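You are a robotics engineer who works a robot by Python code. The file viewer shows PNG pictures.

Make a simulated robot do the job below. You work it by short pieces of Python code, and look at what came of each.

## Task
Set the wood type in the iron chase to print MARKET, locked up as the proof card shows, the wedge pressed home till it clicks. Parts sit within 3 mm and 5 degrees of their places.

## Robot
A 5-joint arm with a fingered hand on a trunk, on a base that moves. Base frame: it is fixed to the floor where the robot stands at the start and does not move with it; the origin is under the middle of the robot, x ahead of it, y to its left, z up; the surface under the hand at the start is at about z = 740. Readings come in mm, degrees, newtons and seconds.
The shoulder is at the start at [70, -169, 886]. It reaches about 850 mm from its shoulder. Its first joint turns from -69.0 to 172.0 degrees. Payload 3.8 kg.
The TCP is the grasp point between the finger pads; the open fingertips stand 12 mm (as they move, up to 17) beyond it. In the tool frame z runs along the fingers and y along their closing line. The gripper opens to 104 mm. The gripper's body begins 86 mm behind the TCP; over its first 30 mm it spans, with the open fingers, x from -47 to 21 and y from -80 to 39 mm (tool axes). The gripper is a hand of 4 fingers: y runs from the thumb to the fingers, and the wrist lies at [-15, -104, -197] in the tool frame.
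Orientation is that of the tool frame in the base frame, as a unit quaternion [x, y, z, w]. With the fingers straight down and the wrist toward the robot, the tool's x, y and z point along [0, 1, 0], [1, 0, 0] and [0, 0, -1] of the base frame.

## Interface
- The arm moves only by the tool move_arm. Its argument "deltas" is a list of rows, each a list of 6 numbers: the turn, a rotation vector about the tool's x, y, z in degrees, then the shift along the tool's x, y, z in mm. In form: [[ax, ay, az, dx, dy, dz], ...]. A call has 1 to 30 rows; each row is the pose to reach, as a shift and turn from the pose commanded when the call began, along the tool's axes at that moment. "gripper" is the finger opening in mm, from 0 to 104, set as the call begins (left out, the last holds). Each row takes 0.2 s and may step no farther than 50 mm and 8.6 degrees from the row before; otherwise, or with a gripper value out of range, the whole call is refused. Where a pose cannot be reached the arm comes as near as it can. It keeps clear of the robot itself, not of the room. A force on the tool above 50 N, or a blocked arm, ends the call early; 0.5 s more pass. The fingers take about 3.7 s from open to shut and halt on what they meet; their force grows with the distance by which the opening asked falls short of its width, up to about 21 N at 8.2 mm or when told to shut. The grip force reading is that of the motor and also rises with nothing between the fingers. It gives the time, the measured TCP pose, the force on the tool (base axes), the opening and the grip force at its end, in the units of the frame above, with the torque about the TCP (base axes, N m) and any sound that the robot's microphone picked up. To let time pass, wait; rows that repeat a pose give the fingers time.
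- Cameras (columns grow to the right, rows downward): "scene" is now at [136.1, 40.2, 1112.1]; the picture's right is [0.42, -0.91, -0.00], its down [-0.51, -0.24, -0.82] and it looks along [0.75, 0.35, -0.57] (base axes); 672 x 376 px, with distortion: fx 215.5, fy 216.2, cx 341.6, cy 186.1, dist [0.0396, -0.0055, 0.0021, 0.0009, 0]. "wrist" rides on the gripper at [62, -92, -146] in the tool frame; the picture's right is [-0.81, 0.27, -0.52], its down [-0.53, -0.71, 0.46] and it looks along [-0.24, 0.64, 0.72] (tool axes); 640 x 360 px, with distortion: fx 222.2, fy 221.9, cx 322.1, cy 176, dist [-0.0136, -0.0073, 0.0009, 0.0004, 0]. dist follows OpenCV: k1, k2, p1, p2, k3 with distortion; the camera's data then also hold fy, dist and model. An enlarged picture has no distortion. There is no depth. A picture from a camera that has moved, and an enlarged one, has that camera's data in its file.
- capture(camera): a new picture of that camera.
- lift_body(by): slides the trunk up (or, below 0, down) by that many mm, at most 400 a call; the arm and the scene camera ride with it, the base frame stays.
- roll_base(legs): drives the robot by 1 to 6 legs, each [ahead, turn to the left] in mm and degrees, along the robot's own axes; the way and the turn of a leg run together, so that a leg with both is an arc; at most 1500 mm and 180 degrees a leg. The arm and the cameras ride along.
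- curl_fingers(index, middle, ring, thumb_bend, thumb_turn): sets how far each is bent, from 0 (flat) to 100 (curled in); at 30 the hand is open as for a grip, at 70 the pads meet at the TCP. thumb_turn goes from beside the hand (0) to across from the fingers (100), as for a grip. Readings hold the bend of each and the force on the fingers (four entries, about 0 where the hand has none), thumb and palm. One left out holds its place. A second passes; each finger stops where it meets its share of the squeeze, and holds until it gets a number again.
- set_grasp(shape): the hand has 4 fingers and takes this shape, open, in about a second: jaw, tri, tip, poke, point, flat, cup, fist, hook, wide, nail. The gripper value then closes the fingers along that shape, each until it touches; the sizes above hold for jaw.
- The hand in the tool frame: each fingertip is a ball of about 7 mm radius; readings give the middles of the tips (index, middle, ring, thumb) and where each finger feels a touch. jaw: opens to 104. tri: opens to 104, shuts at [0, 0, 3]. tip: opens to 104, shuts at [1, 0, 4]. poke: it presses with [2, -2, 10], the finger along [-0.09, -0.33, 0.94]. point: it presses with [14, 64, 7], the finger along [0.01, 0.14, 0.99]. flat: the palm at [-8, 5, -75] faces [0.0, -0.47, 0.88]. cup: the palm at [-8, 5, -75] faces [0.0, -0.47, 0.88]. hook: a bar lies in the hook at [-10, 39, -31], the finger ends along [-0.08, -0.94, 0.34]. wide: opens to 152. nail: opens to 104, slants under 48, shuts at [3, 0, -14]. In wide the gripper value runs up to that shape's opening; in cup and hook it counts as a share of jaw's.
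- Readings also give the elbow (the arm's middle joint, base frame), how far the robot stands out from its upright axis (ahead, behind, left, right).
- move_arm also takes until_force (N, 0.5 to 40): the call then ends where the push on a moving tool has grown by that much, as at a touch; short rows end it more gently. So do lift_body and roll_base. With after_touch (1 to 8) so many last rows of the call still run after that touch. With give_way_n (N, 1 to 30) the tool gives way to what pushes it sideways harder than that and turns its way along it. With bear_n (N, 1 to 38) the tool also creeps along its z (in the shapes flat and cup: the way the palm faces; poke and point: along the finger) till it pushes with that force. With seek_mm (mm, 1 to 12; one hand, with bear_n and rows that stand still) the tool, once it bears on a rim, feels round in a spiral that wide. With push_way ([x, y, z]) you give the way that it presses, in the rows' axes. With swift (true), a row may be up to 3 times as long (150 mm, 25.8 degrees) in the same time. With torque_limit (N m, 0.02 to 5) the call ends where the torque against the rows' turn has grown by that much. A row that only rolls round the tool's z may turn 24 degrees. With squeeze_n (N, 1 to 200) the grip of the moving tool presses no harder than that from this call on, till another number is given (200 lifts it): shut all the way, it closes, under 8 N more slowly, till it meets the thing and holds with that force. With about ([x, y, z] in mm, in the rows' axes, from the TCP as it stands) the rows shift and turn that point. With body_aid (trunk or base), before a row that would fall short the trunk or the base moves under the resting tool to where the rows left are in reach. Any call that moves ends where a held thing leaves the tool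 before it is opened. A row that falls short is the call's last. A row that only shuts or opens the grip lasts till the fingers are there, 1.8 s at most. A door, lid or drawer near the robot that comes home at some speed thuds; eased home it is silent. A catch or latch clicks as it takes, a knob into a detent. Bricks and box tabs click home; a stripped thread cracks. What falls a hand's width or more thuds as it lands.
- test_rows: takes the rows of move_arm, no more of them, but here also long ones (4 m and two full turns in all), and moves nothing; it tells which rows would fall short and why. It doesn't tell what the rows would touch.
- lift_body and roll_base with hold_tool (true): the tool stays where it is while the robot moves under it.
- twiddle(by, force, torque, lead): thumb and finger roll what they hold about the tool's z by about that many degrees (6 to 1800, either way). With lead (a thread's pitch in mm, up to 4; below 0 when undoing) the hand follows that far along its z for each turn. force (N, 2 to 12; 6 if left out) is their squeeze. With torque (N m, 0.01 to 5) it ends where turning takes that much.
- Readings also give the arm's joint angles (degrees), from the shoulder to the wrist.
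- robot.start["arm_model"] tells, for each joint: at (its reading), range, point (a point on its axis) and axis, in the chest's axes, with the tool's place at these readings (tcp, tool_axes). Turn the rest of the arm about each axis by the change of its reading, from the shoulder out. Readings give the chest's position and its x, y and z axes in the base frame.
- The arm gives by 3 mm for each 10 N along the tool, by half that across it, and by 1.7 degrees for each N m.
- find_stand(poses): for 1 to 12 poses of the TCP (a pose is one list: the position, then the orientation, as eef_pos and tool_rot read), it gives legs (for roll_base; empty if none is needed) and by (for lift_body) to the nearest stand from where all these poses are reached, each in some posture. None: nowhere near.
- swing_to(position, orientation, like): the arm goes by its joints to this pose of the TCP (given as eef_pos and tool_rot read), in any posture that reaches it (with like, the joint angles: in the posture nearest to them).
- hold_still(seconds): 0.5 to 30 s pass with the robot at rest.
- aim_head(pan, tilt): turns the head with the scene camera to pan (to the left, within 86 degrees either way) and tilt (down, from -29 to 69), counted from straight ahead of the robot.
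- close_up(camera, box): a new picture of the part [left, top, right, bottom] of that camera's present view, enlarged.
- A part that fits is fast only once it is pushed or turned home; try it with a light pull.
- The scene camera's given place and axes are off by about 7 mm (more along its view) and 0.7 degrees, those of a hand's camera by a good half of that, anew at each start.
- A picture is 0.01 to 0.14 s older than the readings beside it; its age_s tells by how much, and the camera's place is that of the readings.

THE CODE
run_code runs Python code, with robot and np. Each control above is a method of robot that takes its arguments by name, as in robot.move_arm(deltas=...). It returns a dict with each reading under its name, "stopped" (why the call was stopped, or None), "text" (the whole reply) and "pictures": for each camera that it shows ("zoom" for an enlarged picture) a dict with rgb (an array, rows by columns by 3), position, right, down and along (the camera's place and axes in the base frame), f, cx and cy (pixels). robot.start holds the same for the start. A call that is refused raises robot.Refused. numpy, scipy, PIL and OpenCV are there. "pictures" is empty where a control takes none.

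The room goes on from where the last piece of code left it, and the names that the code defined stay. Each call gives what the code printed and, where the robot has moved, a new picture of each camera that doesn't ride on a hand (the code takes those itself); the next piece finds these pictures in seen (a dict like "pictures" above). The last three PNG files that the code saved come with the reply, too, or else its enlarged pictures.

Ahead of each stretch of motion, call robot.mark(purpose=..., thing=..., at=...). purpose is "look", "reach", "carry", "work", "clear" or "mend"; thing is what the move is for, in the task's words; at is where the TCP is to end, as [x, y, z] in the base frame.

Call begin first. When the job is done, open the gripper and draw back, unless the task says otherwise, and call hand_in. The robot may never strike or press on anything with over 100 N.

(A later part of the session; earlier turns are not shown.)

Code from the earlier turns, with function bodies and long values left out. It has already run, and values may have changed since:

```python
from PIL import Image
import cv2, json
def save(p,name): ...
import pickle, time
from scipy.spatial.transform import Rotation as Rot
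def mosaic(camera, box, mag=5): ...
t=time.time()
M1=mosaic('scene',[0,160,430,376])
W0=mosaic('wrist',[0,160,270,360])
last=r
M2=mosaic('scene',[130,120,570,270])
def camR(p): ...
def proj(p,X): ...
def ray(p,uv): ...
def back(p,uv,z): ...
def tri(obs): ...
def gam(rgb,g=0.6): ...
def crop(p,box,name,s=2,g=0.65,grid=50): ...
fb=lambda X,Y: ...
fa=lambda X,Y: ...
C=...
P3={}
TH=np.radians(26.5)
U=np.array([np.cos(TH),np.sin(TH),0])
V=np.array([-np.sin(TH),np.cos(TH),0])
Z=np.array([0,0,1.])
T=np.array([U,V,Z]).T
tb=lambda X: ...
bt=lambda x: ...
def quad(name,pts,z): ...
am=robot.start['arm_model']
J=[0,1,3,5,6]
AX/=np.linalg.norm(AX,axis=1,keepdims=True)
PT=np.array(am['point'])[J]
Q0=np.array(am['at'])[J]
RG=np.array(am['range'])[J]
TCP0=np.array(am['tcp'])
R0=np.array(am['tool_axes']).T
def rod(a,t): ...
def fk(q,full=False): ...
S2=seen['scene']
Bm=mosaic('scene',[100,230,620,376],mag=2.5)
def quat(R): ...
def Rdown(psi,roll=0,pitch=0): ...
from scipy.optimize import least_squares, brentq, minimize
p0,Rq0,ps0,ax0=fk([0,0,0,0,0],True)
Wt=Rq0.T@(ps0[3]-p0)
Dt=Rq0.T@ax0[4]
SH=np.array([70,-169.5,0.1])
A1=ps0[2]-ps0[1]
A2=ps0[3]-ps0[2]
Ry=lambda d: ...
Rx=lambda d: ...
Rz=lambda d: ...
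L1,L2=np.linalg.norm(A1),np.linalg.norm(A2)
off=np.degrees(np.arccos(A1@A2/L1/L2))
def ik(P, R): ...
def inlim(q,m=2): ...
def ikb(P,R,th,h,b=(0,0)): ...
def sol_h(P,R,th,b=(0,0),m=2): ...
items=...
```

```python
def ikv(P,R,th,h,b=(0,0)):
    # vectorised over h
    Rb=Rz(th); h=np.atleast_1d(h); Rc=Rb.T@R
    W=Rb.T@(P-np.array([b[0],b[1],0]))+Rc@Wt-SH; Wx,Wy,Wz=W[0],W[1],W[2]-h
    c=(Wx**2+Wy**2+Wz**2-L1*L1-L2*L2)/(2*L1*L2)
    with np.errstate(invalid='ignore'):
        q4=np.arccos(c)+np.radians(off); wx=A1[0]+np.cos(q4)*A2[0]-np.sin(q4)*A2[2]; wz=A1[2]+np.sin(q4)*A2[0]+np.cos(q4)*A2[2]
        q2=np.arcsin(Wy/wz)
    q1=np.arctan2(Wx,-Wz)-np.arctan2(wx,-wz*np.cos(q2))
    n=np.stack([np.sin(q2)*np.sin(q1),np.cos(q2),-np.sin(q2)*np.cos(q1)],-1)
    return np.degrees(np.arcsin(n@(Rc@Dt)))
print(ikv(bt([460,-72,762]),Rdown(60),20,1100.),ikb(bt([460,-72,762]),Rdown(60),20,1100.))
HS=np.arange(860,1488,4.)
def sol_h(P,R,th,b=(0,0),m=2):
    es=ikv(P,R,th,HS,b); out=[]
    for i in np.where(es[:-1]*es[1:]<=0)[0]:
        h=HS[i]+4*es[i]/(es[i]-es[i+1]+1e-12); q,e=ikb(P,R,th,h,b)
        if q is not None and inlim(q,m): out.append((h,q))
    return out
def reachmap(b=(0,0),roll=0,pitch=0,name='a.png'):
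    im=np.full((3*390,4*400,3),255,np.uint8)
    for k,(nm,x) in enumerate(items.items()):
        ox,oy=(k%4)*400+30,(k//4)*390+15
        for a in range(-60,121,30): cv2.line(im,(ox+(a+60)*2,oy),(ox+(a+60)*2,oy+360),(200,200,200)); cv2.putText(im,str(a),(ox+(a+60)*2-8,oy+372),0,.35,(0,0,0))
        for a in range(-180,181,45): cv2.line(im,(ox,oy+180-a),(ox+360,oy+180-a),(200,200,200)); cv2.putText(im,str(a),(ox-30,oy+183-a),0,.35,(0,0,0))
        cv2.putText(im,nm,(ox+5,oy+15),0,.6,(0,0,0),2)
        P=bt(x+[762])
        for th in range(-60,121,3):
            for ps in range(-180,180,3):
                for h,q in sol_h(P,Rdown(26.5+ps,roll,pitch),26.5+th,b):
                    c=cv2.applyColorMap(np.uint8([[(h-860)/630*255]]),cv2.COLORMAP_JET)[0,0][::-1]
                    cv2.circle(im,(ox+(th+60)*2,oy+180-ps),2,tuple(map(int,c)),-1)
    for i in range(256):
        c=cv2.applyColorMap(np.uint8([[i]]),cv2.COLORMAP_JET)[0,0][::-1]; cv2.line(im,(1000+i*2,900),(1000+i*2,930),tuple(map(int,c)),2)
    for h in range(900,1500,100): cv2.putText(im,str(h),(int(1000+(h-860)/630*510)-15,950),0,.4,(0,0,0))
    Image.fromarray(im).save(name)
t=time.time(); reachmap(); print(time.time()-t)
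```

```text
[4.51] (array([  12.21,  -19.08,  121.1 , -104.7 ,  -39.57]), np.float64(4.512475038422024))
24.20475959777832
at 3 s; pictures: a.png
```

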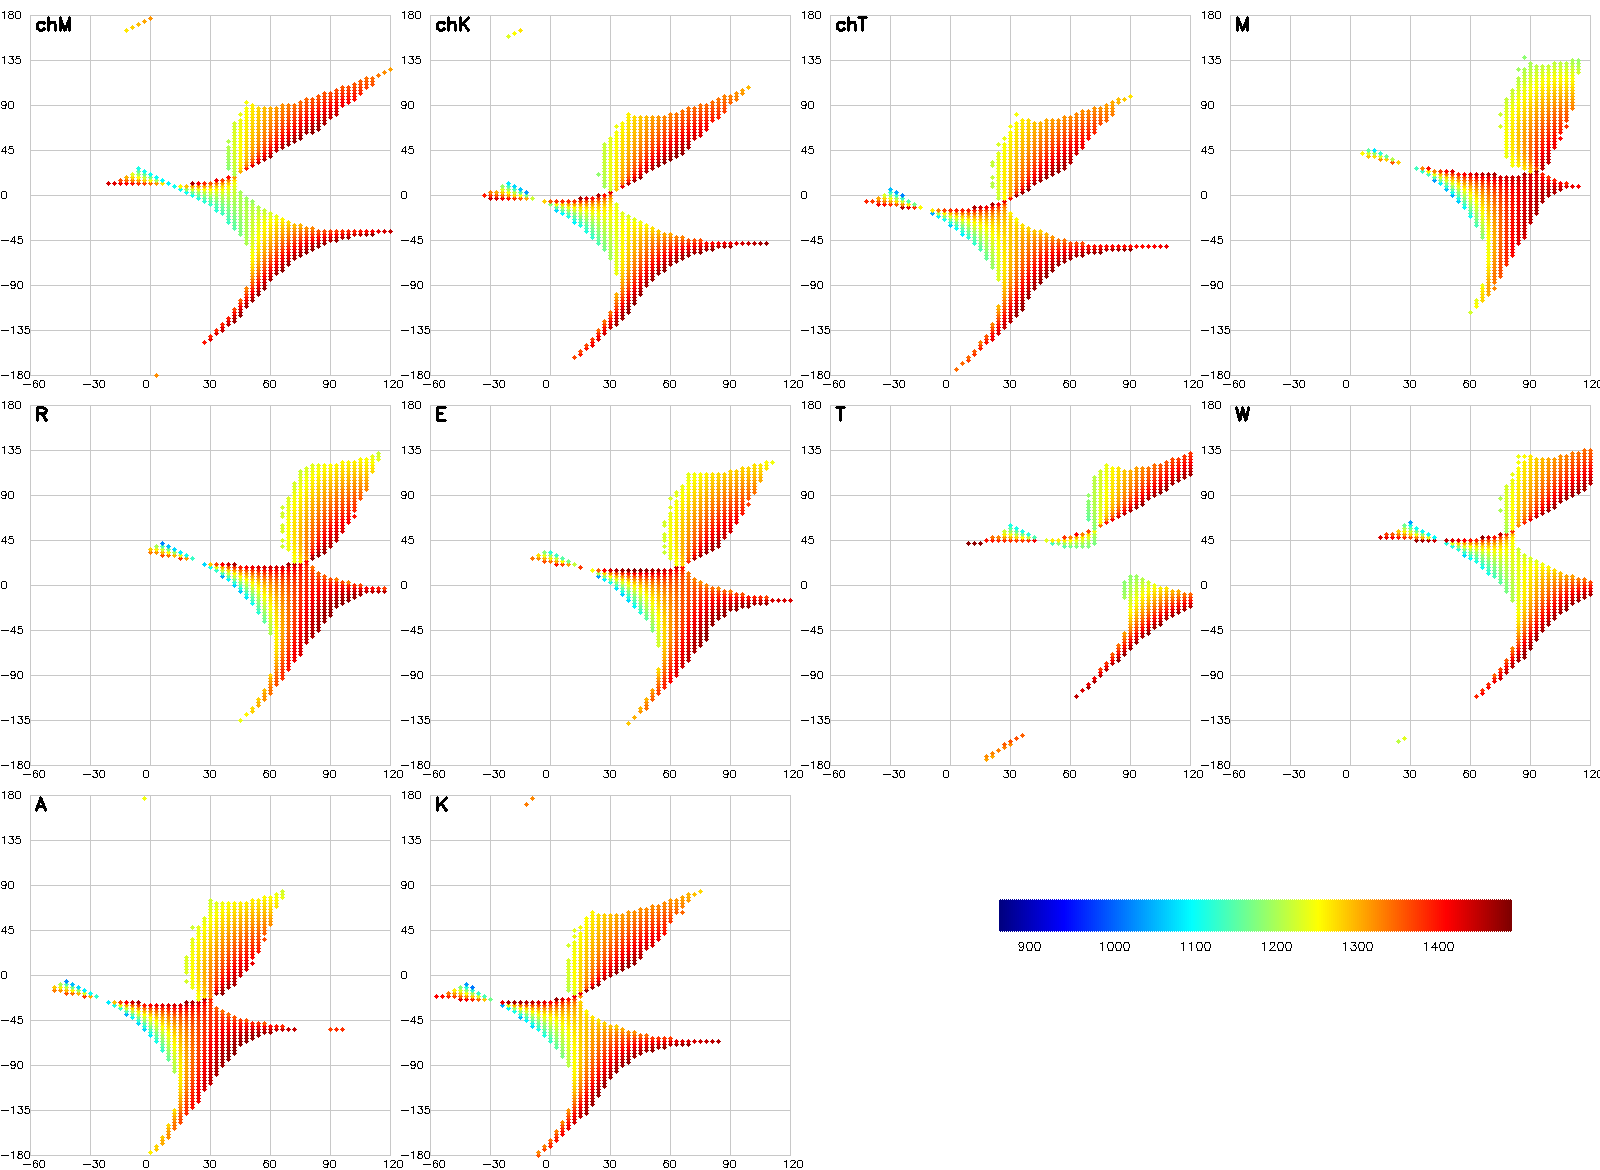

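```python
def ik(P,R,br=0):
    W=P+R@Wt-SH; D=np.linalg.norm(W); c=(D*D-L1*L1-L2*L2)/(2*L1*L2)
    if abs(c)>=1: return None,None
    q4=np.degrees(np.arccos(c))+off; w=A1+Ry(q4)@A2
    s=W[1]/w[2]
    if abs(s)>=1: return None,None
    q2=np.degrees(np.arcsin(s)); q2=180-q2 if br else q2; w2=Rx(q2)@w
    q1=np.degrees(np.arctan2(W[0],-W[2])-np.arctan2(w2[0],-w2[2])); q1=(q1+120)%360-120
    Rf=Ry(q1)@Rx(q2)@Ry(q4); d=Rf.T@R@Dt
    q6=np.degrees(np.arctan2(d[0],-d[2])); err=np.degrees(np.arcsin(d[1]))
    M=(Rf@Ry(q6)).T@R@Rq0.T; q7=-np.degrees(np.arctan2(M[1,0]-M[0,1],M[0,0]+M[1,1]))
    return np.array([q1,q2,q4,q6,q7]),err
def fkb(q,th,h,b=(0,0),full=False):
    p,R,ps,axs=fk(q,True); Rb=Rz(th); o=np.array([b[0],b[1],h])
    if full: return Rb@p+o,Rb@R,ps@Rb.T+o,axs@Rb.T
    return Rb@p+o,Rb@R
def jac(q,th,h,b=(0,0)):
    p,R,ps,axs=fkb(q,th,h,b,True)
    return np.vstack([np.cross(axs,p-ps).T*np.pi/180,axs.T]),p,R
def constraint(q,th):
    Jm,p,R=jac(q,th,0); n=np.linalg.svd(Jm)[0][:,-1]; n=n/np.linalg.norm(n[3:])
    return tb(n[:3]),R.T@n[3:]
def rv(R): return np.degrees(Rot.from_matrix(R).as_rotvec())
def solve_th(P,R,h,q,th,b=(0,0)):
    x=np.r_[q,th].astype(float)
    for it in range(60):
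        Jm,p,Rr=jac(x[:5],x[5],h,b); e=np.r_[P-p,rv(R@Rr.T)]; w=np.array([1,1,1,5,5,5.])
        if np.linalg.norm(e*w)<0.05: 
            x[:5]=(x[:5]+180)%360-180; x[5]=(x[5]+180)%360-180; return x
        Jm=np.c_[Jm,np.r_[np.cross(Z,p-[b[0],b[1],0])*np.pi/180,Z]]*w[:,None]
        d=np.linalg.solve(Jm.T@Jm+0.01*np.eye(6),Jm.T@(e*w)); x+=d*min(1,20/np.abs(d).max())
    return None
rng=np.random.default_rng(0)
def all_th(P,R,h,b=(0,0),n=14,m=2):
    out=[]
    for i in range(n):
        x=solve_th(P,R,h,rng.uniform([-60,0,20,-90,-170],[60,120,130,90,170]),rng.uniform(0,110),b)
        if x is not None and inlim(x[:5],m) and -40<x[5]<150 and not any(np.abs(x-o).max()<1 for o in out): out.append(x)
    return out
need=[('s1',[563,-172],0),('s2',[610,-177],0),('sN',[425,-175],0),('sF',[496,-175],0),('M',[620,178],100),('M',[620,178],-80),('chM',[460,-72],-90),('chM',[460,-72],90),('A',[474,-379],-178),('A',[474,-379],92),('A',[474,-379],-88),('chA',[460,-120],0),('R',[601,100],-106),('chR',[460,-160],0),('K',[384,-366],-181),('chK',[460,-197],0),('E',[587,21],69),('chE',[460,-232],0),('T',[384,171],85),('chT',[460,-265],0),('W',[441,222],0),('chW',[460,-298],0)]
t=time.time()
for nm,x,ps in need:
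    for h in (1200,1260,1320):
        for s in all_th(bt(x+[762]),Rdown(26.5+ps),h):
            a,bb=constraint(s[:5],s[5]); print(nm,ps,h,'th',round(s[5]-26.5),s[:5].round(),a,bb)
print(time.time()-t)
```

```text
s1 0 1200 th -4 [ 17.  -3.  95. -74.  -4.] [-0.  -0.1 -0. ] [-0.06  0.83 -0.55]
s1 0 1260 th 46 [-55.  75. 104. -40. 112.] [-0.1  -0.11  0.11] [-0.76  0.56 -0.33]
s1 0 1260 th -5 [ 15.  -3.  84. -63.  -5.] [-0.   -0.09 -0.  ] [-0.08  0.83 -0.55]
s1 0 1320 th 49 [-44.  56.  92. -35.  94.] [-0.08 -0.04  0.01] [-0.98  0.17 -0.08]
s1 0 1320 th -6 [ 16.  -4.  71. -50.  -6.] [-0.   -0.08 -0.01] [-0.1   0.82 -0.56]
s2 0 1200 th -5 [ 25.  -3.  82. -70.  -5.] [-0.   -0.09 -0.  ] [-0.07  0.83 -0.55]
s2 0 1260 th 50 [-59.  80.  95. -33. 122.] [-0.13 -0.13  0.21] [-0.62  0.67 -0.41]
s2 0 1260 th -6 [ 24.  -3.  71. -58.  -5.] [-0.   -0.08 -0.  ] [-0.08  0.83 -0.56]
s2 0 1320 th -7 [ 27.  -4.  54. -44.  -6.] [-0.   -0.08 -0.01] [-0.1   0.82 -0.56]
s2 0 1320 th 56 [-48.  61.  82. -27. 106.] [-0.09 -0.05  0.04] [-0.93  0.31 -0.18]
sN 0 1200 th 29 [-48.  65. 133. -62.  87.] [ 0.1   0.09 -0.01] [ 0.95 -0.29  0.13]
sN 0 1200 th -8 [ -4.  -6. 120. -80. -10.] [-0.01 -0.11 -0.01] [-0.16  0.83 -0.54]
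sN 0 1260 th 27 [-38.  43. 122. -56.  63.] [ 0.08 -0.    0.03] [ 0.94  0.26 -0.22]
sN 0 1260 th -10 [ -6.  -8. 109. -67. -14.] [-0.02 -0.09 -0.01] [-0.23  0.81 -0.53]
sN 0 1320 th -16 [ -4. -12.  94. -55. -20.] [-0.02 -0.08 -0.02] [-0.34  0.78 -0.52]
sN 0 1320 th 22 [-29.  28. 109. -48.  43.] [ 0.06 -0.04  0.02] [ 0.72  0.56 -0.41]
sF 0 1200 th -6 [  7.  -4. 108. -78.  -7.] [-0.01 -0.1  -0.01] [-0.1   0.83 -0.54]
sF 0 1200 th 34 [-58.  89. 124. -53. 117.] [-0.06 -0.26  0.28] [ 0.21  0.85 -0.48]
sF 0 1260 th 38 [-47.  62. 114. -49.  92.] [ 0.09  0.06 -0.01] [ 0.97 -0.23  0.11]
sF 0 1260 th -7 [  5.  -5.  98. -66.  -8.] [-0.01 -0.09 -0.01] [-0.13  0.83 -0.55]
sF 0 1320 th 38 [-36.  45. 102. -43.  72.] [0.08 0.   0.02] [ 0.98  0.16 -0.15]
sF 0 1320 th -9 [  6.  -6.  84. -54. -11.] [-0.01 -0.08 -0.01] [-0.18  0.82 -0.55]
M 100 1200 th 75 [-55.  91.  75.  30.  70.] [ 0.2   0.18 -0.32] [-0.12  0.88 -0.46]
M 100 1260 th 88 [-56.  73.  61.  36.  63.] [ 0.18  0.09 -0.25] [ 0.13  0.87 -0.48]
M -80 1260 th 68 [  24.   31.   58. -110.  128.] [ 0.04  0.11 -0.04] [-0.98  0.17 -0.14]
M -80 1320 th 71 [ 25.  31.  41. -96. 130.] [ 0.06  0.11 -0.07] [-0.99  0.09 -0.09]
chM 90 1200 th 38 [-60. 100. 111.   8.  56.] [ 0.28  0.62 -0.97] [-0.33  0.86 -0.4 ]
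chM 90 1260 th 50 [-64.  82. 102.  11.  47.] [ 0.13  0.27 -0.63] [ 0.12  0.86 -0.5 ]
chM 90 1320 th 65 [-64.  61.  87.  20.  40.] [ 0.06  0.07 -0.31] [ 0.22  0.82 -0.53]
A -178 1260 th -1 [  48.   18.   24. -109.  160.] [-0.15  0.05  0.07] [ 0.88 -0.39  0.28]
A -88 1200 th 11 [   2.   37.  101. -108.   96.] [ 0.06  0.1  -0.05] [-0.98 -0.16  0.11]
A -88 1260 th 14 [ -2.  36.  92. -98. 101.] [ 0.05  0.09 -0.06] [-1.   -0.07  0.05]
A -88 1320 th 19 [ -5.  35.  82. -87. 107.] [ 0.04  0.08 -0.07] [-1.    0.03 -0.02]
chA 0 1200 th 40 [-51.  69. 132. -66. 101.] [-0.08 -0.09 -0.  ] [-0.88  0.41 -0.22]
chA 0 1200 th 12 [ -8.  10. 124. -80.  16.] [ 0.02 -0.11  0.02] [ 0.26  0.81 -0.53]
chA 0 1260 th 18 [-15.  17. 116. -67.  28.] [ 0.04 -0.09  0.03] [ 0.46  0.73 -0.5 ]
chA 0 1260 th 33 [-31.  38. 120. -62.  60.] [ 0.07 -0.03  0.04] [ 0.89  0.36 -0.27]
R -106 1320 th 58 [  32.   25.   35. -102.  144.] [ 0.09  0.09 -0.07] [-0.93  0.29 -0.22]
chR 0 1200 th -2 [ -1.  -1. 117. -79.  -2.] [-0.   -0.11 -0.  ] [-0.04  0.84 -0.55]
chR 0 1200 th 34 [-53.  75. 130. -60. 102.] [-0.09 -0.15  0.06] [-0.74  0.59 -0.32]
chR 0 1260 th -2 [ -3.  -2. 107. -67.  -3.] [-0.  -0.1 -0. ] [-0.05  0.83 -0.55]
chR 0 1260 th 34 [-41.  50. 119. -55.  75.] [0.08 0.02 0.02] [ 0.99  0.07 -0.1 ]
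chR 0 1320 th 29 [-28.  32. 106. -49.  52.] [ 0.06 -0.04  0.03] [ 0.82  0.46 -0.34]
chR 0 1320 th -4 [ -3.  -3.  95. -55.  -5.] [-0.01 -0.09 -0.  ] [-0.08  0.83 -0.56]
K -181 1320 th -8 [  31.   11.   45. -113.  164.] [ 0.06  0.02 -0.02] [-0.48  0.72 -0.51]
chK 0 1200 th -13 [  4.  -9. 111. -79. -15.] [-0.02 -0.1  -0.01] [-0.24  0.82 -0.53]
chK 0 1200 th 29 [-54.  80. 127. -54. 104.] [-0.1  -0.2   0.14] [-0.55  0.73 -0.4 ]
chK 0 1260 th -16 [  3. -11.  99. -67. -19.] [-0.02 -0.09 -0.02] [-0.3   0.8  -0.52]
chK 0 1260 th 32 [-45.  57. 117. -49.  81.] [ 0.09  0.05 -0.  ] [ 1.   -0.07 -0.  ]
chK 0 1320 th 31 [-35.  41. 105. -43.  64.] [ 0.08 -0.01  0.02] [ 0.94  0.27 -0.22]
chK 0 1320 th -21 [  5. -14.  84. -54. -24.] [-0.02 -0.08 -0.02] [-0.4   0.77 -0.51]
E 69 1200 th 53 [-54.  93.  98.   2.  81.] [ 0.43  0.64 -1.03] [ 0.32  0.82 -0.48]
E 69 1260 th 63 [-54.  77.  88.   6.  72.] [ 0.18  0.21 -0.41] [ 0.74  0.58 -0.35]
E 69 1320 th 73 [-52.  62.  74.  13.  65.] [ 0.12  0.09 -0.22] [ 0.72  0.59 -0.37]
chE 0 1200 th -22 [  9. -15. 104. -78. -25.] [-0.02 -0.1  -0.02] [-0.37  0.78 -0.5 ]
chE 0 1200 th 25 [-54.  84. 124. -49. 104.] [-0.13 -0.24  0.23] [-0.35  0.82 -0.45]
chE 0 1260 th -27 [  8. -17.  91. -66. -29.] [-0.02 -0.09 -0.03] [-0.45  0.75 -0.49]
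chE 0 1260 th 30 [-47.  62. 114. -44.  85.] [ 0.11  0.07 -0.04] [ 0.98 -0.17  0.06]
chE 0 1320 th 31 [-39.  47. 102. -37.  70.] [ 0.08  0.01 -0.  ] [ 0.97  0.17 -0.16]
chE 0 1320 th -33 [ 10. -21.  73. -53. -35.] [-0.03 -0.07 -0.03] [-0.54  0.7  -0.46]
T 85 1200 th 71 [-56.  78. 130. -31.  67.] [ 0.16 -0.32  0.3 ] [-0.88  0.44 -0.17]
T 85 1260 th 78 [-56.  61. 120. -25.  56.] [-0.07  0.2  -0.2 ] [ 0.98  0.12 -0.17]
T 85 1320 th 84 [-53.  48. 107. -17.  48.] [-0.01  0.12 -0.12] [ 0.84  0.42 -0.34]
chT 0 1200 th 21 [-54.  87. 121. -43. 104.] [-0.17 -0.27  0.32] [-0.18  0.87 -0.47]
chT 0 1200 th -31 [ 13. -19.  96. -77. -32.] [-0.02 -0.09 -0.03] [-0.46  0.75 -0.48]
chT 0 1260 th 27 [-49.  66. 111. -39.  87.] [ 0.12  0.08 -0.08] [ 0.97 -0.24  0.1 ]
chT 0 1320 th 30 [-42.  51.  99. -32.  74.] [ 0.09  0.02 -0.02] [ 0.99  0.1  -0.11]
W 0 1200 th 80 [ -23.   41.  127. -103.   97.] [ 0.11 -0.05  0.07] [ 0.99  0.11 -0.09]
W 0 1260 th 87 [-33.  43. 119. -91. 109.] [ 0.1  -0.02  0.08] [ 0.99 -0.1   0.05]
W 0 1320 th 98 [-42.  43. 108. -79. 123.] [0.08 0.02 0.08] [ 0.91 -0.35  0.21]
chW 0 1200 th 18 [-54.  90. 117. -38. 104.] [-0.23 -0.29  0.43] [-0.04  0.88 -0.47]
chW 0 1260 th 25 [-50.  69. 108. -33.  89.] [-0.14 -0.09  0.12] [-0.95  0.27 -0.12]
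chW 0 1320 th 29 [-44.  54.  96. -27.  76.] [ 0.1   0.03 -0.05] [ 0.99  0.06 -0.08]
5.376209259033203
at 3 s; pictures: none, as the robot has not moved
```

```python
robot.mark(purpose='look',thing='room above the arm and around the base',at=[581.7,-134.7,1157.1])
robot.aim_head(pan=25,tilt=-20); save(robot.capture(camera='scene')['pictures']['scene'],'a.png')
last=robot.aim_head(pan=25,tilt=66)
Bm=mosaic('scene',[150,170,560,376],mag=2.5); crop(Bm,[0,0,Bm['rgb'].shape[1],Bm['rgb'].shape[0]],'b.png',s=1.3,g=.5)
```

```text
at 6 s; pictures: scene, a.png, b.png
```

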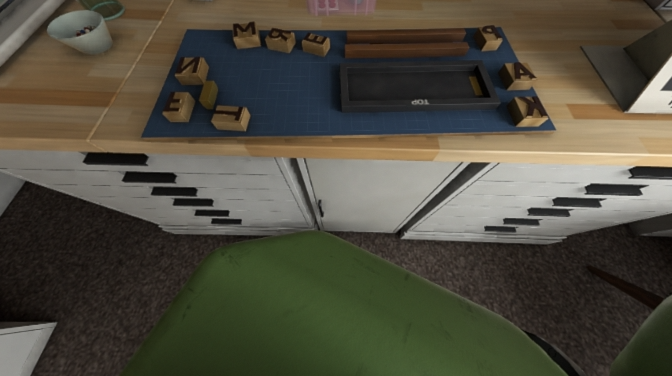

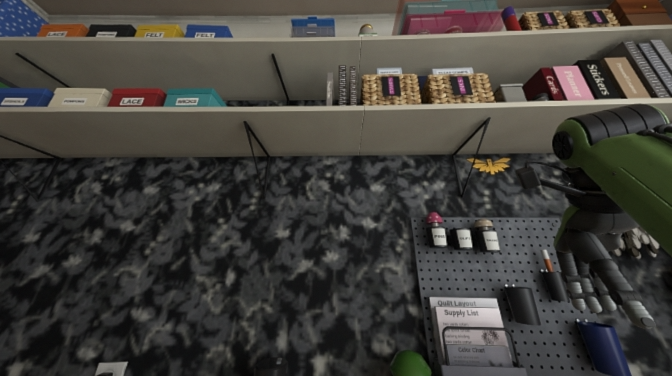

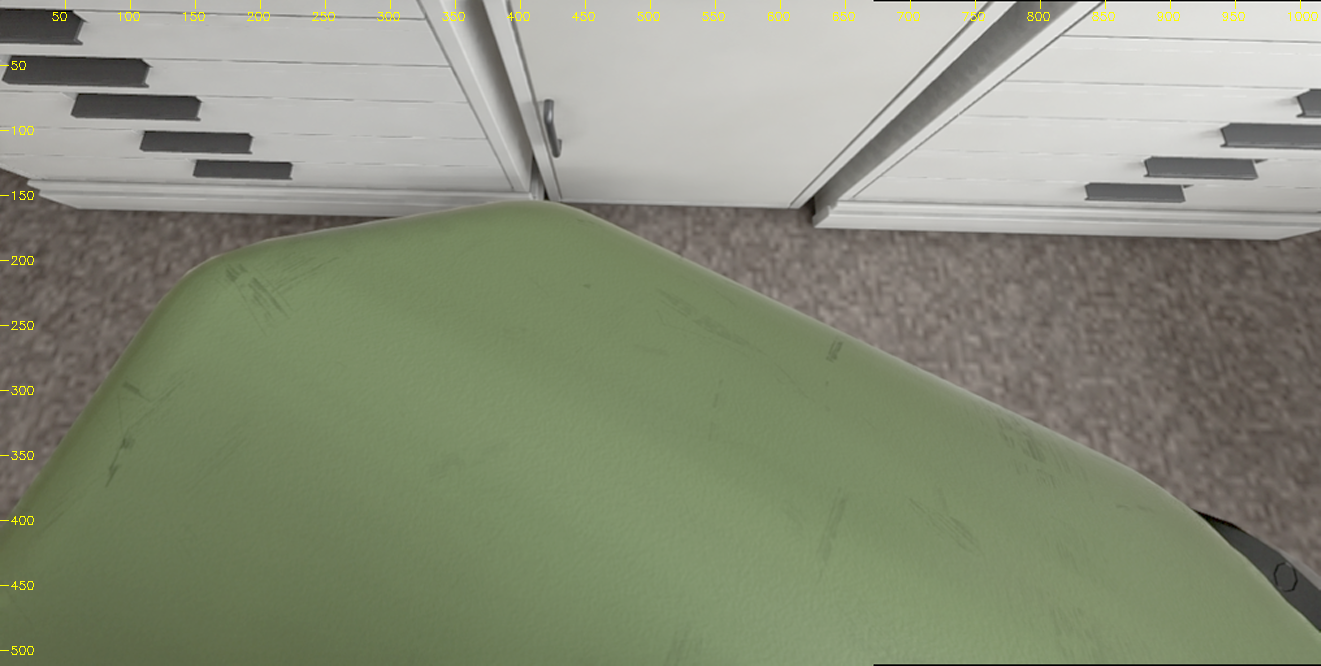

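```python
robot.mark(purpose='reach',thing='first strip',at=[581.7,-134.7,1531])
last=robot.lift_body(by=374); print(last['text'])
last=robot.aim_head(pan=20,tilt=54)
p=robot.capture(camera='scene')['pictures']['scene']
uv=proj(p,bt([[340,-420,744],[660,-420,744],[660,330,744],[340,330,744]])); print(uv)
M3=mosaic('scene',[uv[:,0].min()-3,uv[:,1].min()-5,uv[:,0].max()+3,uv[:,1].max()+3],mag=6)
crop(M3,[0,0,M3['rgb'].shape[1],M3['rgb'].shape[0]],'a.png',s=1); print({k:v for k,v in M3.items() if k!='rgb'})
```

```text
time: 11.2
eef_pos: [582.6, -134.2, 1531.7]
tool_rot: [0.707, 0.707, 0.0, 0.0]
ft_force: [-0.6, -0.6, 0.2]
moment: [0.0, -0.03, 0.02]
width: 103.4
grip_force: 0.0
shape: jaw
bend: [30.0, 30.0, 30.0, 30.0, 97.0]
finger forces: [0.0, 0.1, 0.0, 0.1, 0.0, 0.1]
fingertips: [[6.4, 58.0, 2.8], [-11.2, 59.2, 4.1], [-28.3, 59.3, 0.0], [-0.5, -58.2, 1.1]]
joint angles: [127.6, -1.9, 0.0, 24.6, 0.0, -115.2, 1.9]
elbow: [320.5, -157.3, 1490.4]
trunk travel left (down, up): [-712.0, 228.0]
robot x, y, heading: [3.3, 3.4, 0.1]
stands out: [659.0, 272.0, 309.0, 309.0]
chest position: [-0.8, -0.1, 1260.4]
chest axes: [[1.0, 0.0, 0.0004], [0.0, 1.0, 0.0001], [-0.0004, -0.0001, 1.0]]
head pan, tilt: [25.0, 66.0]
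[[449.98 248.36]
 [418.59 174.1 ]
 [236.44 190.72]
 [217.99 275.5 ]]
{'position': array([ 123.2,   26.6, 1456.7]), 'right': array([ 0.34, -0.94, -0.  ]), 'down': array([-0.76, -0.28, -0.59]), 'along': array([ 0.55,  0.2 , -0.81]), 'f': 1320.0, 'cx': np.float64(775.1623326665641), 'cy': np.float64(107.61588893173929), 'camera': 'scene'}
at 12 s; pictures: scene, a.png
```

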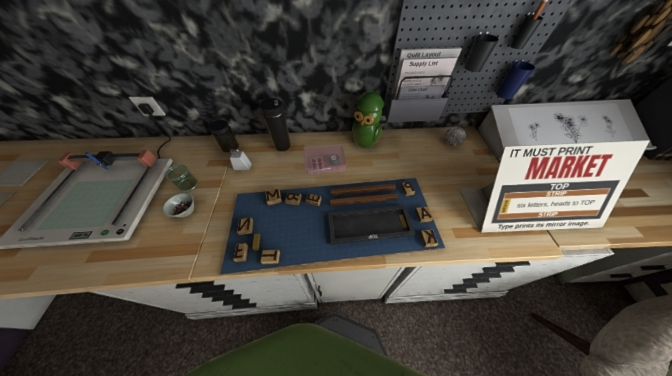

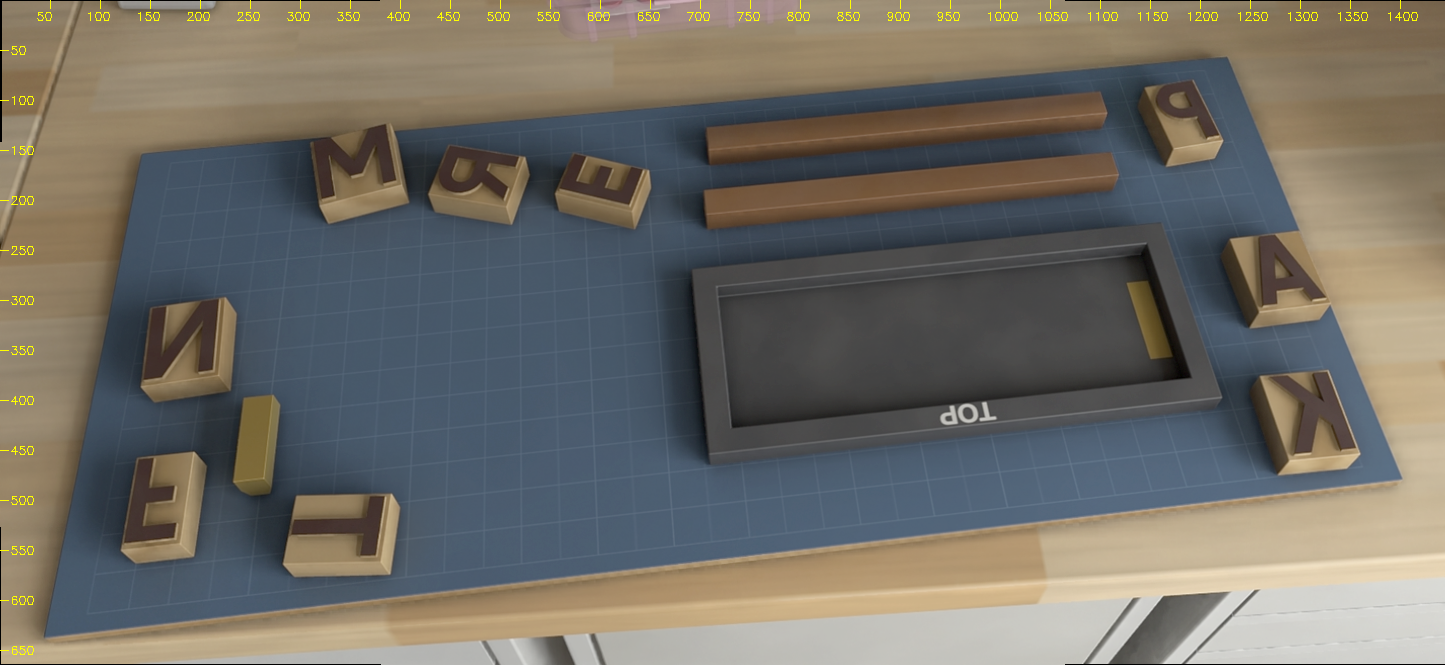

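```python
def rect(p,z,ur,vr,s=2.,g=.6):
    us=np.arange(ur[1],ur[0],-1/s); vs=np.arange(vr[1],vr[0],-1/s); uu,vv=np.meshgrid(us,vs,indexing='ij')
    uv=proj(p,bt(np.stack([uu,vv,np.full_like(uu,z)],-1))).astype(np.float32)
    return cv2.remap(gam(p['rgb'],g),uv[...,0],uv[...,1],cv2.INTER_CUBIC)
def rectshow(p,z,ur,vr,s=2.,name=None,g=.6,step=20):
    im=rect(p,z,ur,vr,s,g)
    for v in range(int(np.ceil(vr[0]/step))*step,int(vr[1]),step):
        X=int((vr[1]-v)*s); cv2.line(im,(X,0),(X,8),(255,255,0)); cv2.putText(im,str(v),(X-14,20),0,.35,(255,255,0))
    for u in range(int(np.ceil(ur[0]/step))*step,int(ur[1]),step):
        Y=int((ur[1]-u)*s); cv2.line(im,(0,Y),(8,Y),(255,255,0)); cv2.putText(im,str(u),(10,Y+4),0,.35,(255,255,0))
    if name: Image.fromarray(im).save(name)
    return im
rectshow(M2,744,(335,670),(-430,350),2,'a.png');rectshow(M3,744,(335,670),(-430,350),2,'b.png');rectshow(W0,744,(335,670),(-430,350),2,'c.png');
```

```text
at 12 s; pictures: a.png, b.png, c.png
```

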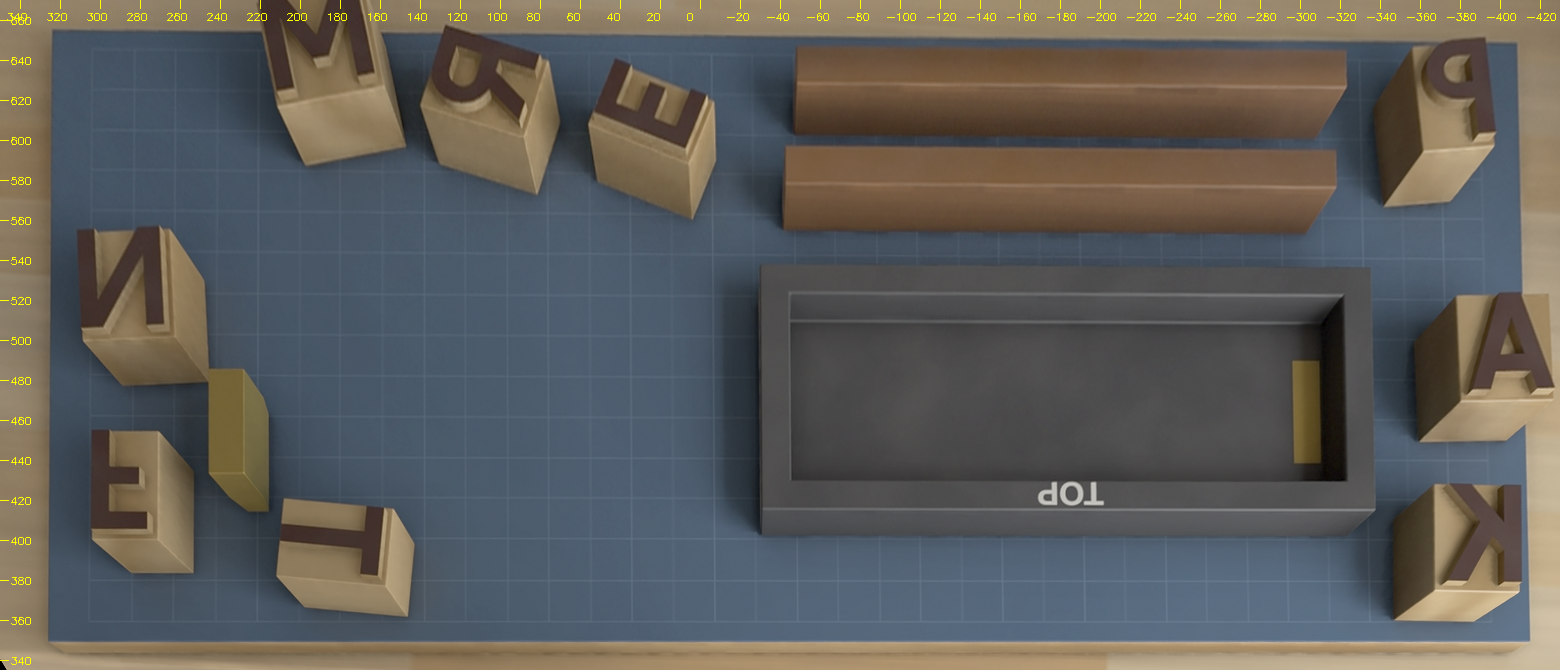

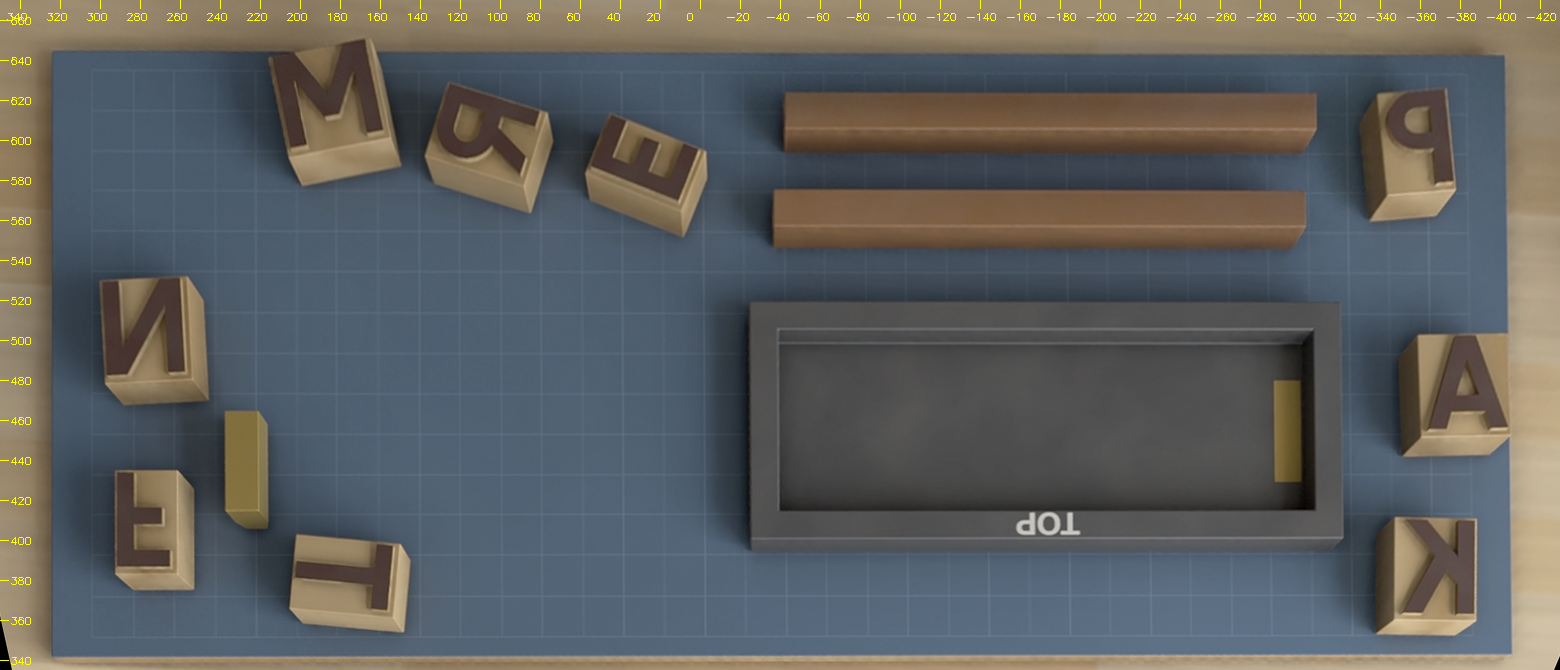

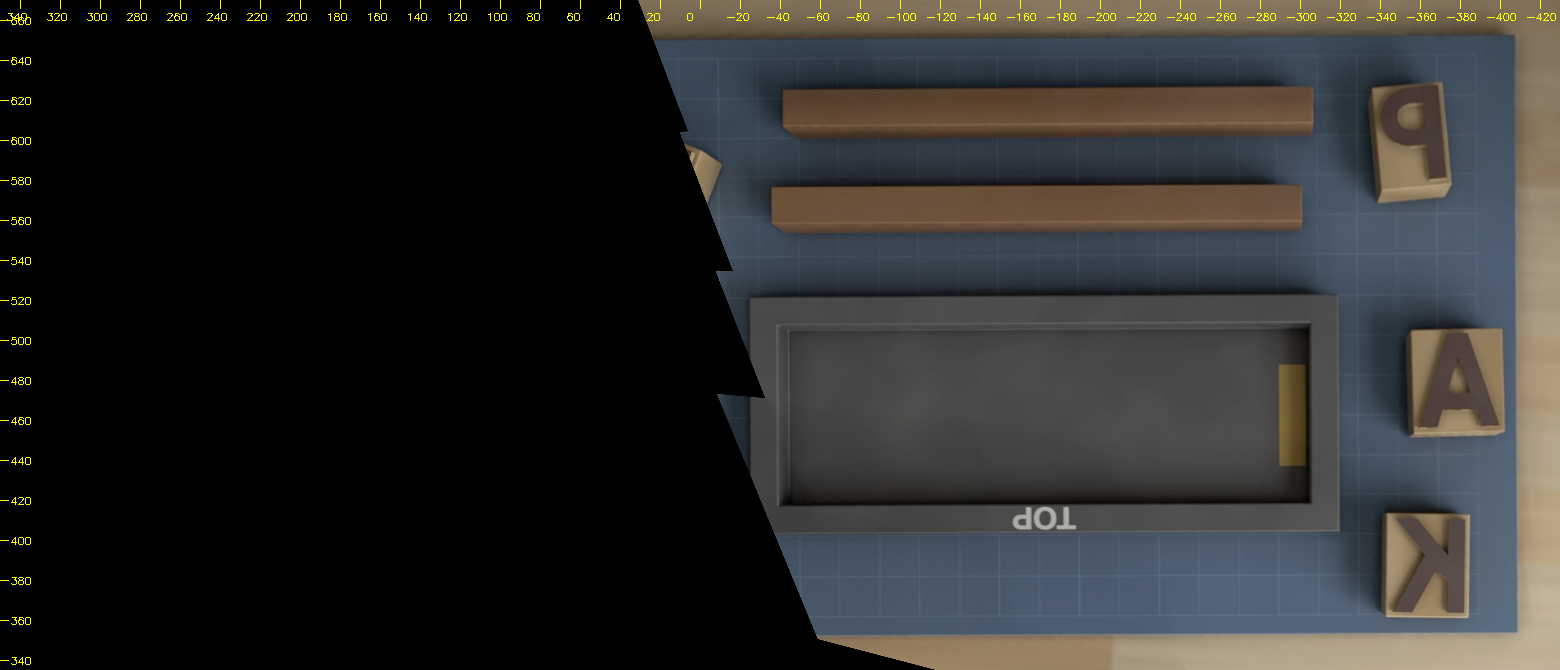

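```python
from scipy.ndimage import map_coordinates, gaussian_filter, gaussian_filter1d
ZM=744.
def tomat(p):  # camera in table/mat axes (first guess)
    q=dict(p); q['position']=tb(p['position'])
    R=Rot.from_matrix(T.T@camR(p)).as_matrix()
    q['right'],q['down'],q['along']=R.T; q['raw']={k:p[k] for k in('position','right','down','along')}; return q
def moved(p,x):
    q=dict(p); R=camR(p); q['position']=p['position']+R@x[:3]; R=R@Rot.from_rotvec(np.radians(x[3:6])).as_matrix(); q['right'],q['down'],q['along']=R.T; return q
def pnp(p,X,uv):
    s=least_squares(lambda x:np.r_[(proj(moved(p,x),X)-uv).ravel(),x*0.01],np.zeros(6)); return moved(p,s.x)
def prep(p):
    if 'G' not in p: p['G']=(p['rgb']/255.)**.6*255
    return p['G']
def profile(p,A,B,rng_,n=14):
    a,b=proj(p,A),proj(p,B); d=b-a; L=np.linalg.norm(d)
    if L<3 or (A-p['position'])@p['along']<20 or (B-p['position'])@p['along']<20: return None
    nn=np.array([-d[1],d[0]])/L; s=np.arange(-rng_,rng_+.01,.5); t=np.linspace(0,1,max(n,min(int(L),60)))
    pts=a+t[:,None,None]*d+s[None,:,None]*nn; G=prep(p); H,W=G.shape[:2]
    if pts.min()<1 or pts[...,0].max()>W-2 or pts[...,1].max()>H-2: return None
    if 'G32' not in p: p['G32']=G.astype(np.float32)
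    v=cv2.remap(p['G32'],pts[...,0].astype(np.float32),pts[...,1].astype(np.float32),cv2.INTER_LINEAR)
    if v.sum(-1).min()<3: return None
    return s,v,(a+b)/2,nn
GRID=[(np.array([u,v+2,ZM]),np.array([u,v+18,ZM])) for u in np.arange(362,643,20.) for v in np.arange(-388,292,20.)]+[(np.array([u+2,v,ZM]),np.array([u+18,v,ZM])) for u in np.arange(362,642,20.) for v in np.arange(-388,293,20.)]
def gridobs(p,mm):
    obs=[]
    for A,B in GRID:
        m=(A+B)/2; e=np.cross(B-A,Z)/16
        if (m-p['position'])@p['along']<30: continue
        a,b,c=proj(p,np.array([A,B,A+e])); d=(b-a)/np.linalg.norm(b-a); sc=abs((c-a)@[-d[1],d[0]])
        if sc>30: continue
        pr=profile(p,A,B,max(mm*sc,3)+3*max(1,sc*.5))
        if pr is None: continue
        s,v,c,nn=pr
        if (v[...,2]>v[...,0]*1.1).mean()<.97: continue
        g=v.mean((0,2)); sg=max(1,sc*.45)*2; r=-gaussian_filter1d(g-g.mean(),sg,order=2,mode='nearest')*sg*sg
        k=int(sg*1.5); i=np.argmax(r[k:-k])+k
        if r[i]<.35 or i==k or i==len(r)-k-1: continue
        o=s[i]+.25*(r[i-1]-r[i+1])/(r[i-1]-2*r[i]+r[i+1])
        obs.append((m,c+o*nn,nn,sc))
    return obs
def fitcam(p,steps=(5,2.5,1.5),extra=None,verbose=True):
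    for mm in steps:
        ob=gridobs(p,mm)+(extra(p,mm) if extra else []); X=np.array([o[0] for o in ob]); uv=np.array([o[1] for o in ob]); N=np.array([o[2] for o in ob]); sc=np.maximum(np.array([o[3] for o in ob])/2,1)
        f=lambda x:np.r_[((proj(moved(p,x),X)-uv)*N).sum(1)/sc,x[:3]*.02,x[3:]*.1]
        s=least_squares(f,np.zeros(6),loss='soft_l1',f_scale=.5); s=least_squares(f,s.x,loss='cauchy',f_scale=.4); p=moved(p,s.x)
    if verbose: print('fit',len(ob),'med',np.median(np.abs(s.fun)).round(2),'inl',(np.abs(s.fun)<.7).mean().round(2),'pos',p['position'],'d',p['position']-tb(p['raw']['position']),rv(camR(p)@(T.T@camR(p['raw'])).T))
    return p
MC=np.array([[652,312,ZM],[652,-408,ZM],[352,-408,ZM],[352,312,ZM]])
m2=fitcam(pnp(tomat(M2),MC,np.array([fa(453,83),fb(993,65),fb(1496,697),fa(4,761)])))
m3=fitcam(pnp(tomat(M3),MC,np.array([(141,154),(1227,57),(1402,478),(44,637)])))
w0=fitcam(tomat(W0))
def camerr(p): 
    R=T.T@camR(p['raw']); return np.r_[R.T@(p['position']-tb(p['raw']['position'])),rv(R.T@camR(p))]
m1=fitcam(moved(tomat(M1),camerr(m2)))
for m in (m1,m2,m3,w0): print(camerr(m))
for k,(a,b) in C.items():
    X,e=tri([(m2,a),(w0,b)]); print(k,X,np.round(e,1))
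```

```text
fit 420 med 0.19 inl 0.93 pos [ 134.69  -19.82 1077.43] d [  5.68   4.72 -13.57] [-0.58 -0.7  -0.38]
fit 482 med 0.14 inl 0.93 pos [ 127.79  -26.41 1442.99] d [  5.66   4.76 -13.71] [-0.7  -0.64 -0.32]
fit 204 med 0.21 inl 0.81 pos [ 405.43 -282.29 1302.86] d [-1.72  0.38  0.66] [ 0.08 -0.1  -0.27]
fit 402 med 0.19 inl 0.87 pos [ 135.71  -70.03 1099.15] d [  9.83   1.78 -12.95] [-0.77 -0.38 -0.49]
[-6.64  6.42 13.5   0.72  0.67 -0.1 ]
[-4.86  4.94 13.81  0.72  0.67 -0.09]
[-5.37  3.92 14.09  0.72  0.69 -0.11]
[ 0.21  1.15 -1.48 -0.07  0.07  0.28]
matFR [ 652.06 -407.85  743.16] [0.2 0.2]
matNR [ 352.65 -407.44  743.74] [0.1 0.1]
coFL [518.74 -30.69 758.89] [0.2 0.2]
coFR [ 518.47 -317.24  759.24] [0.2 0.2]
coNR [ 403.72 -317.23  759.53] [0.1 0.1]
ciFL [505.07 -44.35 759.59] [0. 0.]
ciFR [ 505.2  -304.22  760.2 ] [0. 0.]
ciNR [ 417.09 -303.99  759.88] [0.2 0.2]
ciNL [416.89 -44.21 760.01] [0.1 0.1]
yFL [ 486.39 -288.83  747.9 ] [0. 0.]
yNL [ 436.42 -288.68  748.  ] [0. 0.]
s1NR [ 553.76 -299.39  761.67] [0.1 0.1]
s1NL [554.36 -42.6  761.24] [0.1 0.1]
s2NR [ 601.32 -305.17  762.01] [0.1 0.1]
s2NL [601.45 -47.97 761.48] [0.4 0.4]
KNR [ 361.86 -378.87  764.26] [0. 0.]
KNL [ 362.62 -339.48  764.16] [0. 0.]
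ANL [ 451.52 -352.92  764.1 ] [0.9 0.9]
ANR [ 453.31 -397.71  763.13] [0.4 0.4]
cfFL [504.29 -45.16 748.57] [0.1 0.1]
at 12 s; pictures: none, as the robot has not moved
```

```python
def boxpts(b):
    # b: u,v,z(bottom),yaw,L(along yaw),W,H [,tilt about own x, tilt about own y]
    R=Rz(b[3])
    if len(b)>7: R=R@Rot.from_rotvec(np.radians([b[7],b[8],0])).as_matrix()
    c=np.array([[1,1],[1,-1],[-1,-1],[-1,1]])*np.array([b[4],b[5]])/2
    return np.r_[np.c_[c,np.zeros(4)],np.c_[c,np.full(4,b[6])]]@R.T+b[:3]
def visedges(b,cam,toponly=False):
    P=boxpts(b); c=P.mean(0); E=[(4+i,4+(i+1)%4) for i in range(4)]
    if toponly: return E
    vis=[]
    for i in range(4):
        m=(P[i]+P[(i+1)%4]+P[4+i]+P[4+(i+1)%4])/4; n=(m-c)/np.linalg.norm(m-c); d=(cam-m)/np.linalg.norm(cam-m); vis.append(n@d>.12)
    for i in range(4):
        if vis[i]: E.append((i,(i+1)%4))
        if vis[i] or vis[i-1]: E.append((i,i+4))
    return E
def edgeob(p,A,B,mm,thr=1.2):
    sc=p['f']/((A-p['position'])@p['along'])
    if sc<=0 or sc>40: return None
    rg=max(mm*sc,2.); sg=max(1.,sc*.15)*2
    pr=profile(p,A,B,rg+sg)
    if pr is None: return None
    s,v,c,nn=pr; g=np.linalg.norm(gaussian_filter1d(v.mean(0),sg,axis=0,order=1,mode='nearest'),axis=1)*sg
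    w=g*np.exp(-.5*(s/(rg*.9))**2); k=int(sg); i=np.argmax(w[k:-k])+k
    while 0<i<len(g)-1 and max(g[i-1],g[i+1])>g[i]: i+=1 if g[i+1]>g[i-1] else -1
    if i<=0 or i>=len(g)-1 or g[i]<thr: return None
    return c+(s[i]+.25*(g[i-1]-g[i+1])/(g[i-1]-2*g[i]+g[i+1]-1e-9))*nn,nn,sc
def fitbox(views,b,free,steps=(2.5,1.5,1),toponly=False,skip=None):
    b=np.array(b,float)
    for mm in steps:
        P=boxpts(b); obs=[]
        for p in views:
            o=[]
            for i,j in visedges(b,p['position'],toponly):
                L=np.linalg.norm(P[j]-P[i]); n=int(np.clip(L/7,2,24)); ts=np.linspace(2/L,1-2/L,n+1)
                for t0,t1 in zip(ts[:-1],ts[1:]):
                    A,B=P[i]+t0*(P[j]-P[i]),P[i]+t1*(P[j]-P[i])
                    if skip and skip(p,(A+B)/2): continue
                    e=edgeob(p,A,B,mm)
                    if e: o.append((i,j,(t0+t1)/2,*e))
            if o: obs.append((p,)+tuple(np.array(z) for z in zip(*o)))
        def f(x):
            bb=b.copy(); bb[free]+=x; P=boxpts(bb)
            return np.concatenate([((proj(p,P[I]+t[:,None]*(P[Jj]-P[I]))-uv)*N).sum(1)/sc for p,I,Jj,t,uv,N,sc in obs]+[x*.03])
        s=least_squares(f,np.zeros(len(free)),loss='soft_l1',f_scale=.3); s=least_squares(f,s.x,loss='cauchy',f_scale=.3); b[free]+=s.x
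    return b,(len(s.fun),round(float((np.abs(s.fun)<.4).mean()),2))
def overlay(p,boxes,name,s=1,box=None,pts=None,g=.6):
    im=gam(p['rgb'],g); l=t=0
    if box is not None: l,t=max(int(box[0]),0),max(int(box[1]),0); im=im[t:int(box[3]),l:int(box[2])]
    im=cv2.resize(im,None,fx=s,fy=s,interpolation=cv2.INTER_CUBIC if s>=1 else cv2.INTER_AREA)
    F=lambda X:np.clip(((proj(p,X)-[l,t]+.5)*s-.5)*16,-1e6,1e6).astype(int)
    for b in boxes:
        P=boxpts(b)
        for i,j in visedges(b,p['position']):
            X=P[i]+np.linspace(0,1,12)[:,None]*(P[j]-P[i]); X=X[(X-p['position'])@p['along']>30]
            if len(X)>1: cv2.polylines(im,[F(X).astype(np.int32)],False,(0,255,0),1,cv2.LINE_AA,4)
    if pts is not None:
        for X in pts: cv2.circle(im,tuple(F(X)),int(16*7*s*p['f']/((X-p['position'])@p['along'])),(255,0,0),1,cv2.LINE_AA,4)
    if name: Image.fromarray(im).save(name)
    return im
def initbox(pts,H):
    Q=back(m2,np.array(pts),ZM+H); a=(Q[3]+Q[2]-Q[0]-Q[1])/2; w=(Q[1]+Q[2]-Q[0]-Q[3])/2
    return [Q[:,0].mean(),Q[:,1].mean(),ZM,(np.degrees(np.arctan2(w[1],w[0]))+90+np.degrees(np.arctan2(a[1],a[0])))/2,np.linalg.norm(a),np.linalg.norm(w),H]
I0={'M':([fa(716,133),fa(876,115),fa(862,44),fa(723,58)],20),'R':([fa(907,130),fa(1046,153),fa(1086,97),fa(957,77)],20),'E':([fa(1129,143),fa(1264,172),fa(1298,125),fa(1168,99)],20),'T':([fa(493,648),fa(688,658),fa(739,549),fa(553,539)],20),'N':([fa(321,356),fa(468,351),fa(517,244),fa(380,249)],20),'F':([fa(186,601),fa(304,599),fa(383,458),fa(272,461)],20),'W':([fa(440,509),fa(500,507),fa(557,384),fa(500,385)],20),'A':([fb(1146,384),fb(1287,379),fb(1196,272),fb(1063,276)],20),'K':([fb(1268,625),fb(1420,624),fb(1315,484),fb(1171,482)],20),'P':([fb(930,148),fb(1021,142),fb(952,64),fb(864,70)],20),'s1':([fb(78,190),fb(832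,181),fb(815,150),fb(77,158)],18),'s2':([fb(87,108),fb(799,100),fb(783,74),fb(86,82)],18)}
B={}
for k,(pts,H) in I0.items():
    B[k],st=fitbox([m1,m2,m3,w0],initbox(pts,H),[0,1,3,4,5,6]); print(k,B[k],st)
CI,st=fitbox([m1,m2,m3,w0],[461,-174.2,748,0,88,260,12],[0,1,3,4,5,6],toponly=True); print(CI,st)
CO,st=fitbox([m1,m2,m3,w0],[461,-174.2,744,0,115,287,16],[0,1,3,4,5,6]); print(CO,st)
overlay(m2,list(B.values())+[CI,CO],'a.png',1.4,[80,0,1080,600]);overlay(m2,list(B.values())+[CI,CO],'b.png',1.4,[1020,0,2120,600]); crop(m2,[370,255,520,415],'c.png',s=5,grid=20)
```

```text
M [613.9  169.87 744.    11.53  49.01  49.65  20.72] (132, 0.78)
R [596.92  95.19 744.   -17.59  37.95  49.42  20.99] (132, 0.89)
E [583.42  19.03 744.   -22.03  31.34  49.51  20.82] (127, 0.92)
T [384.21 163.04 744.    -5.44  35.37  49.41  20.85] (100, 0.99)
N [502.27 257.25 744.     2.64  49.58  41.51  20.8 ] (109, 0.94)
F [410.13 257.22 744.    -0.25  49.48  29.48  20.94] (84, 0.96)
W [441.93 213.96 744.     0.36  48.3   15.39  18.16] (82, 0.59)
A [ 476.22 -374.5   744.      1.34   49.42   43.5    20.36] (178, 0.89)
K [ 387.13 -359.72  744.     -0.97   49.52   39.94   20.55] (156, 0.9)
P [ 594.33 -352.97  744.      4.99   49.5    34.07   20.43] (153, 0.86)
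s1 [ 563.1  -171.09  744.      0.     17.19  257.29   18.2 ] (326, 0.9)
s2 [ 610.55 -176.75  744.      0.07   17.23  257.55   17.99] (326, 0.84)
[ 461.21 -174.28  748.     -0.01   87.58  259.62   11.32] (292, 0.95)
[ 461.67 -174.13  744.      0.01  114.3   286.69   15.69] (400, 0.73)
at 12 s; pictures: a.png, b.png, c.png
```

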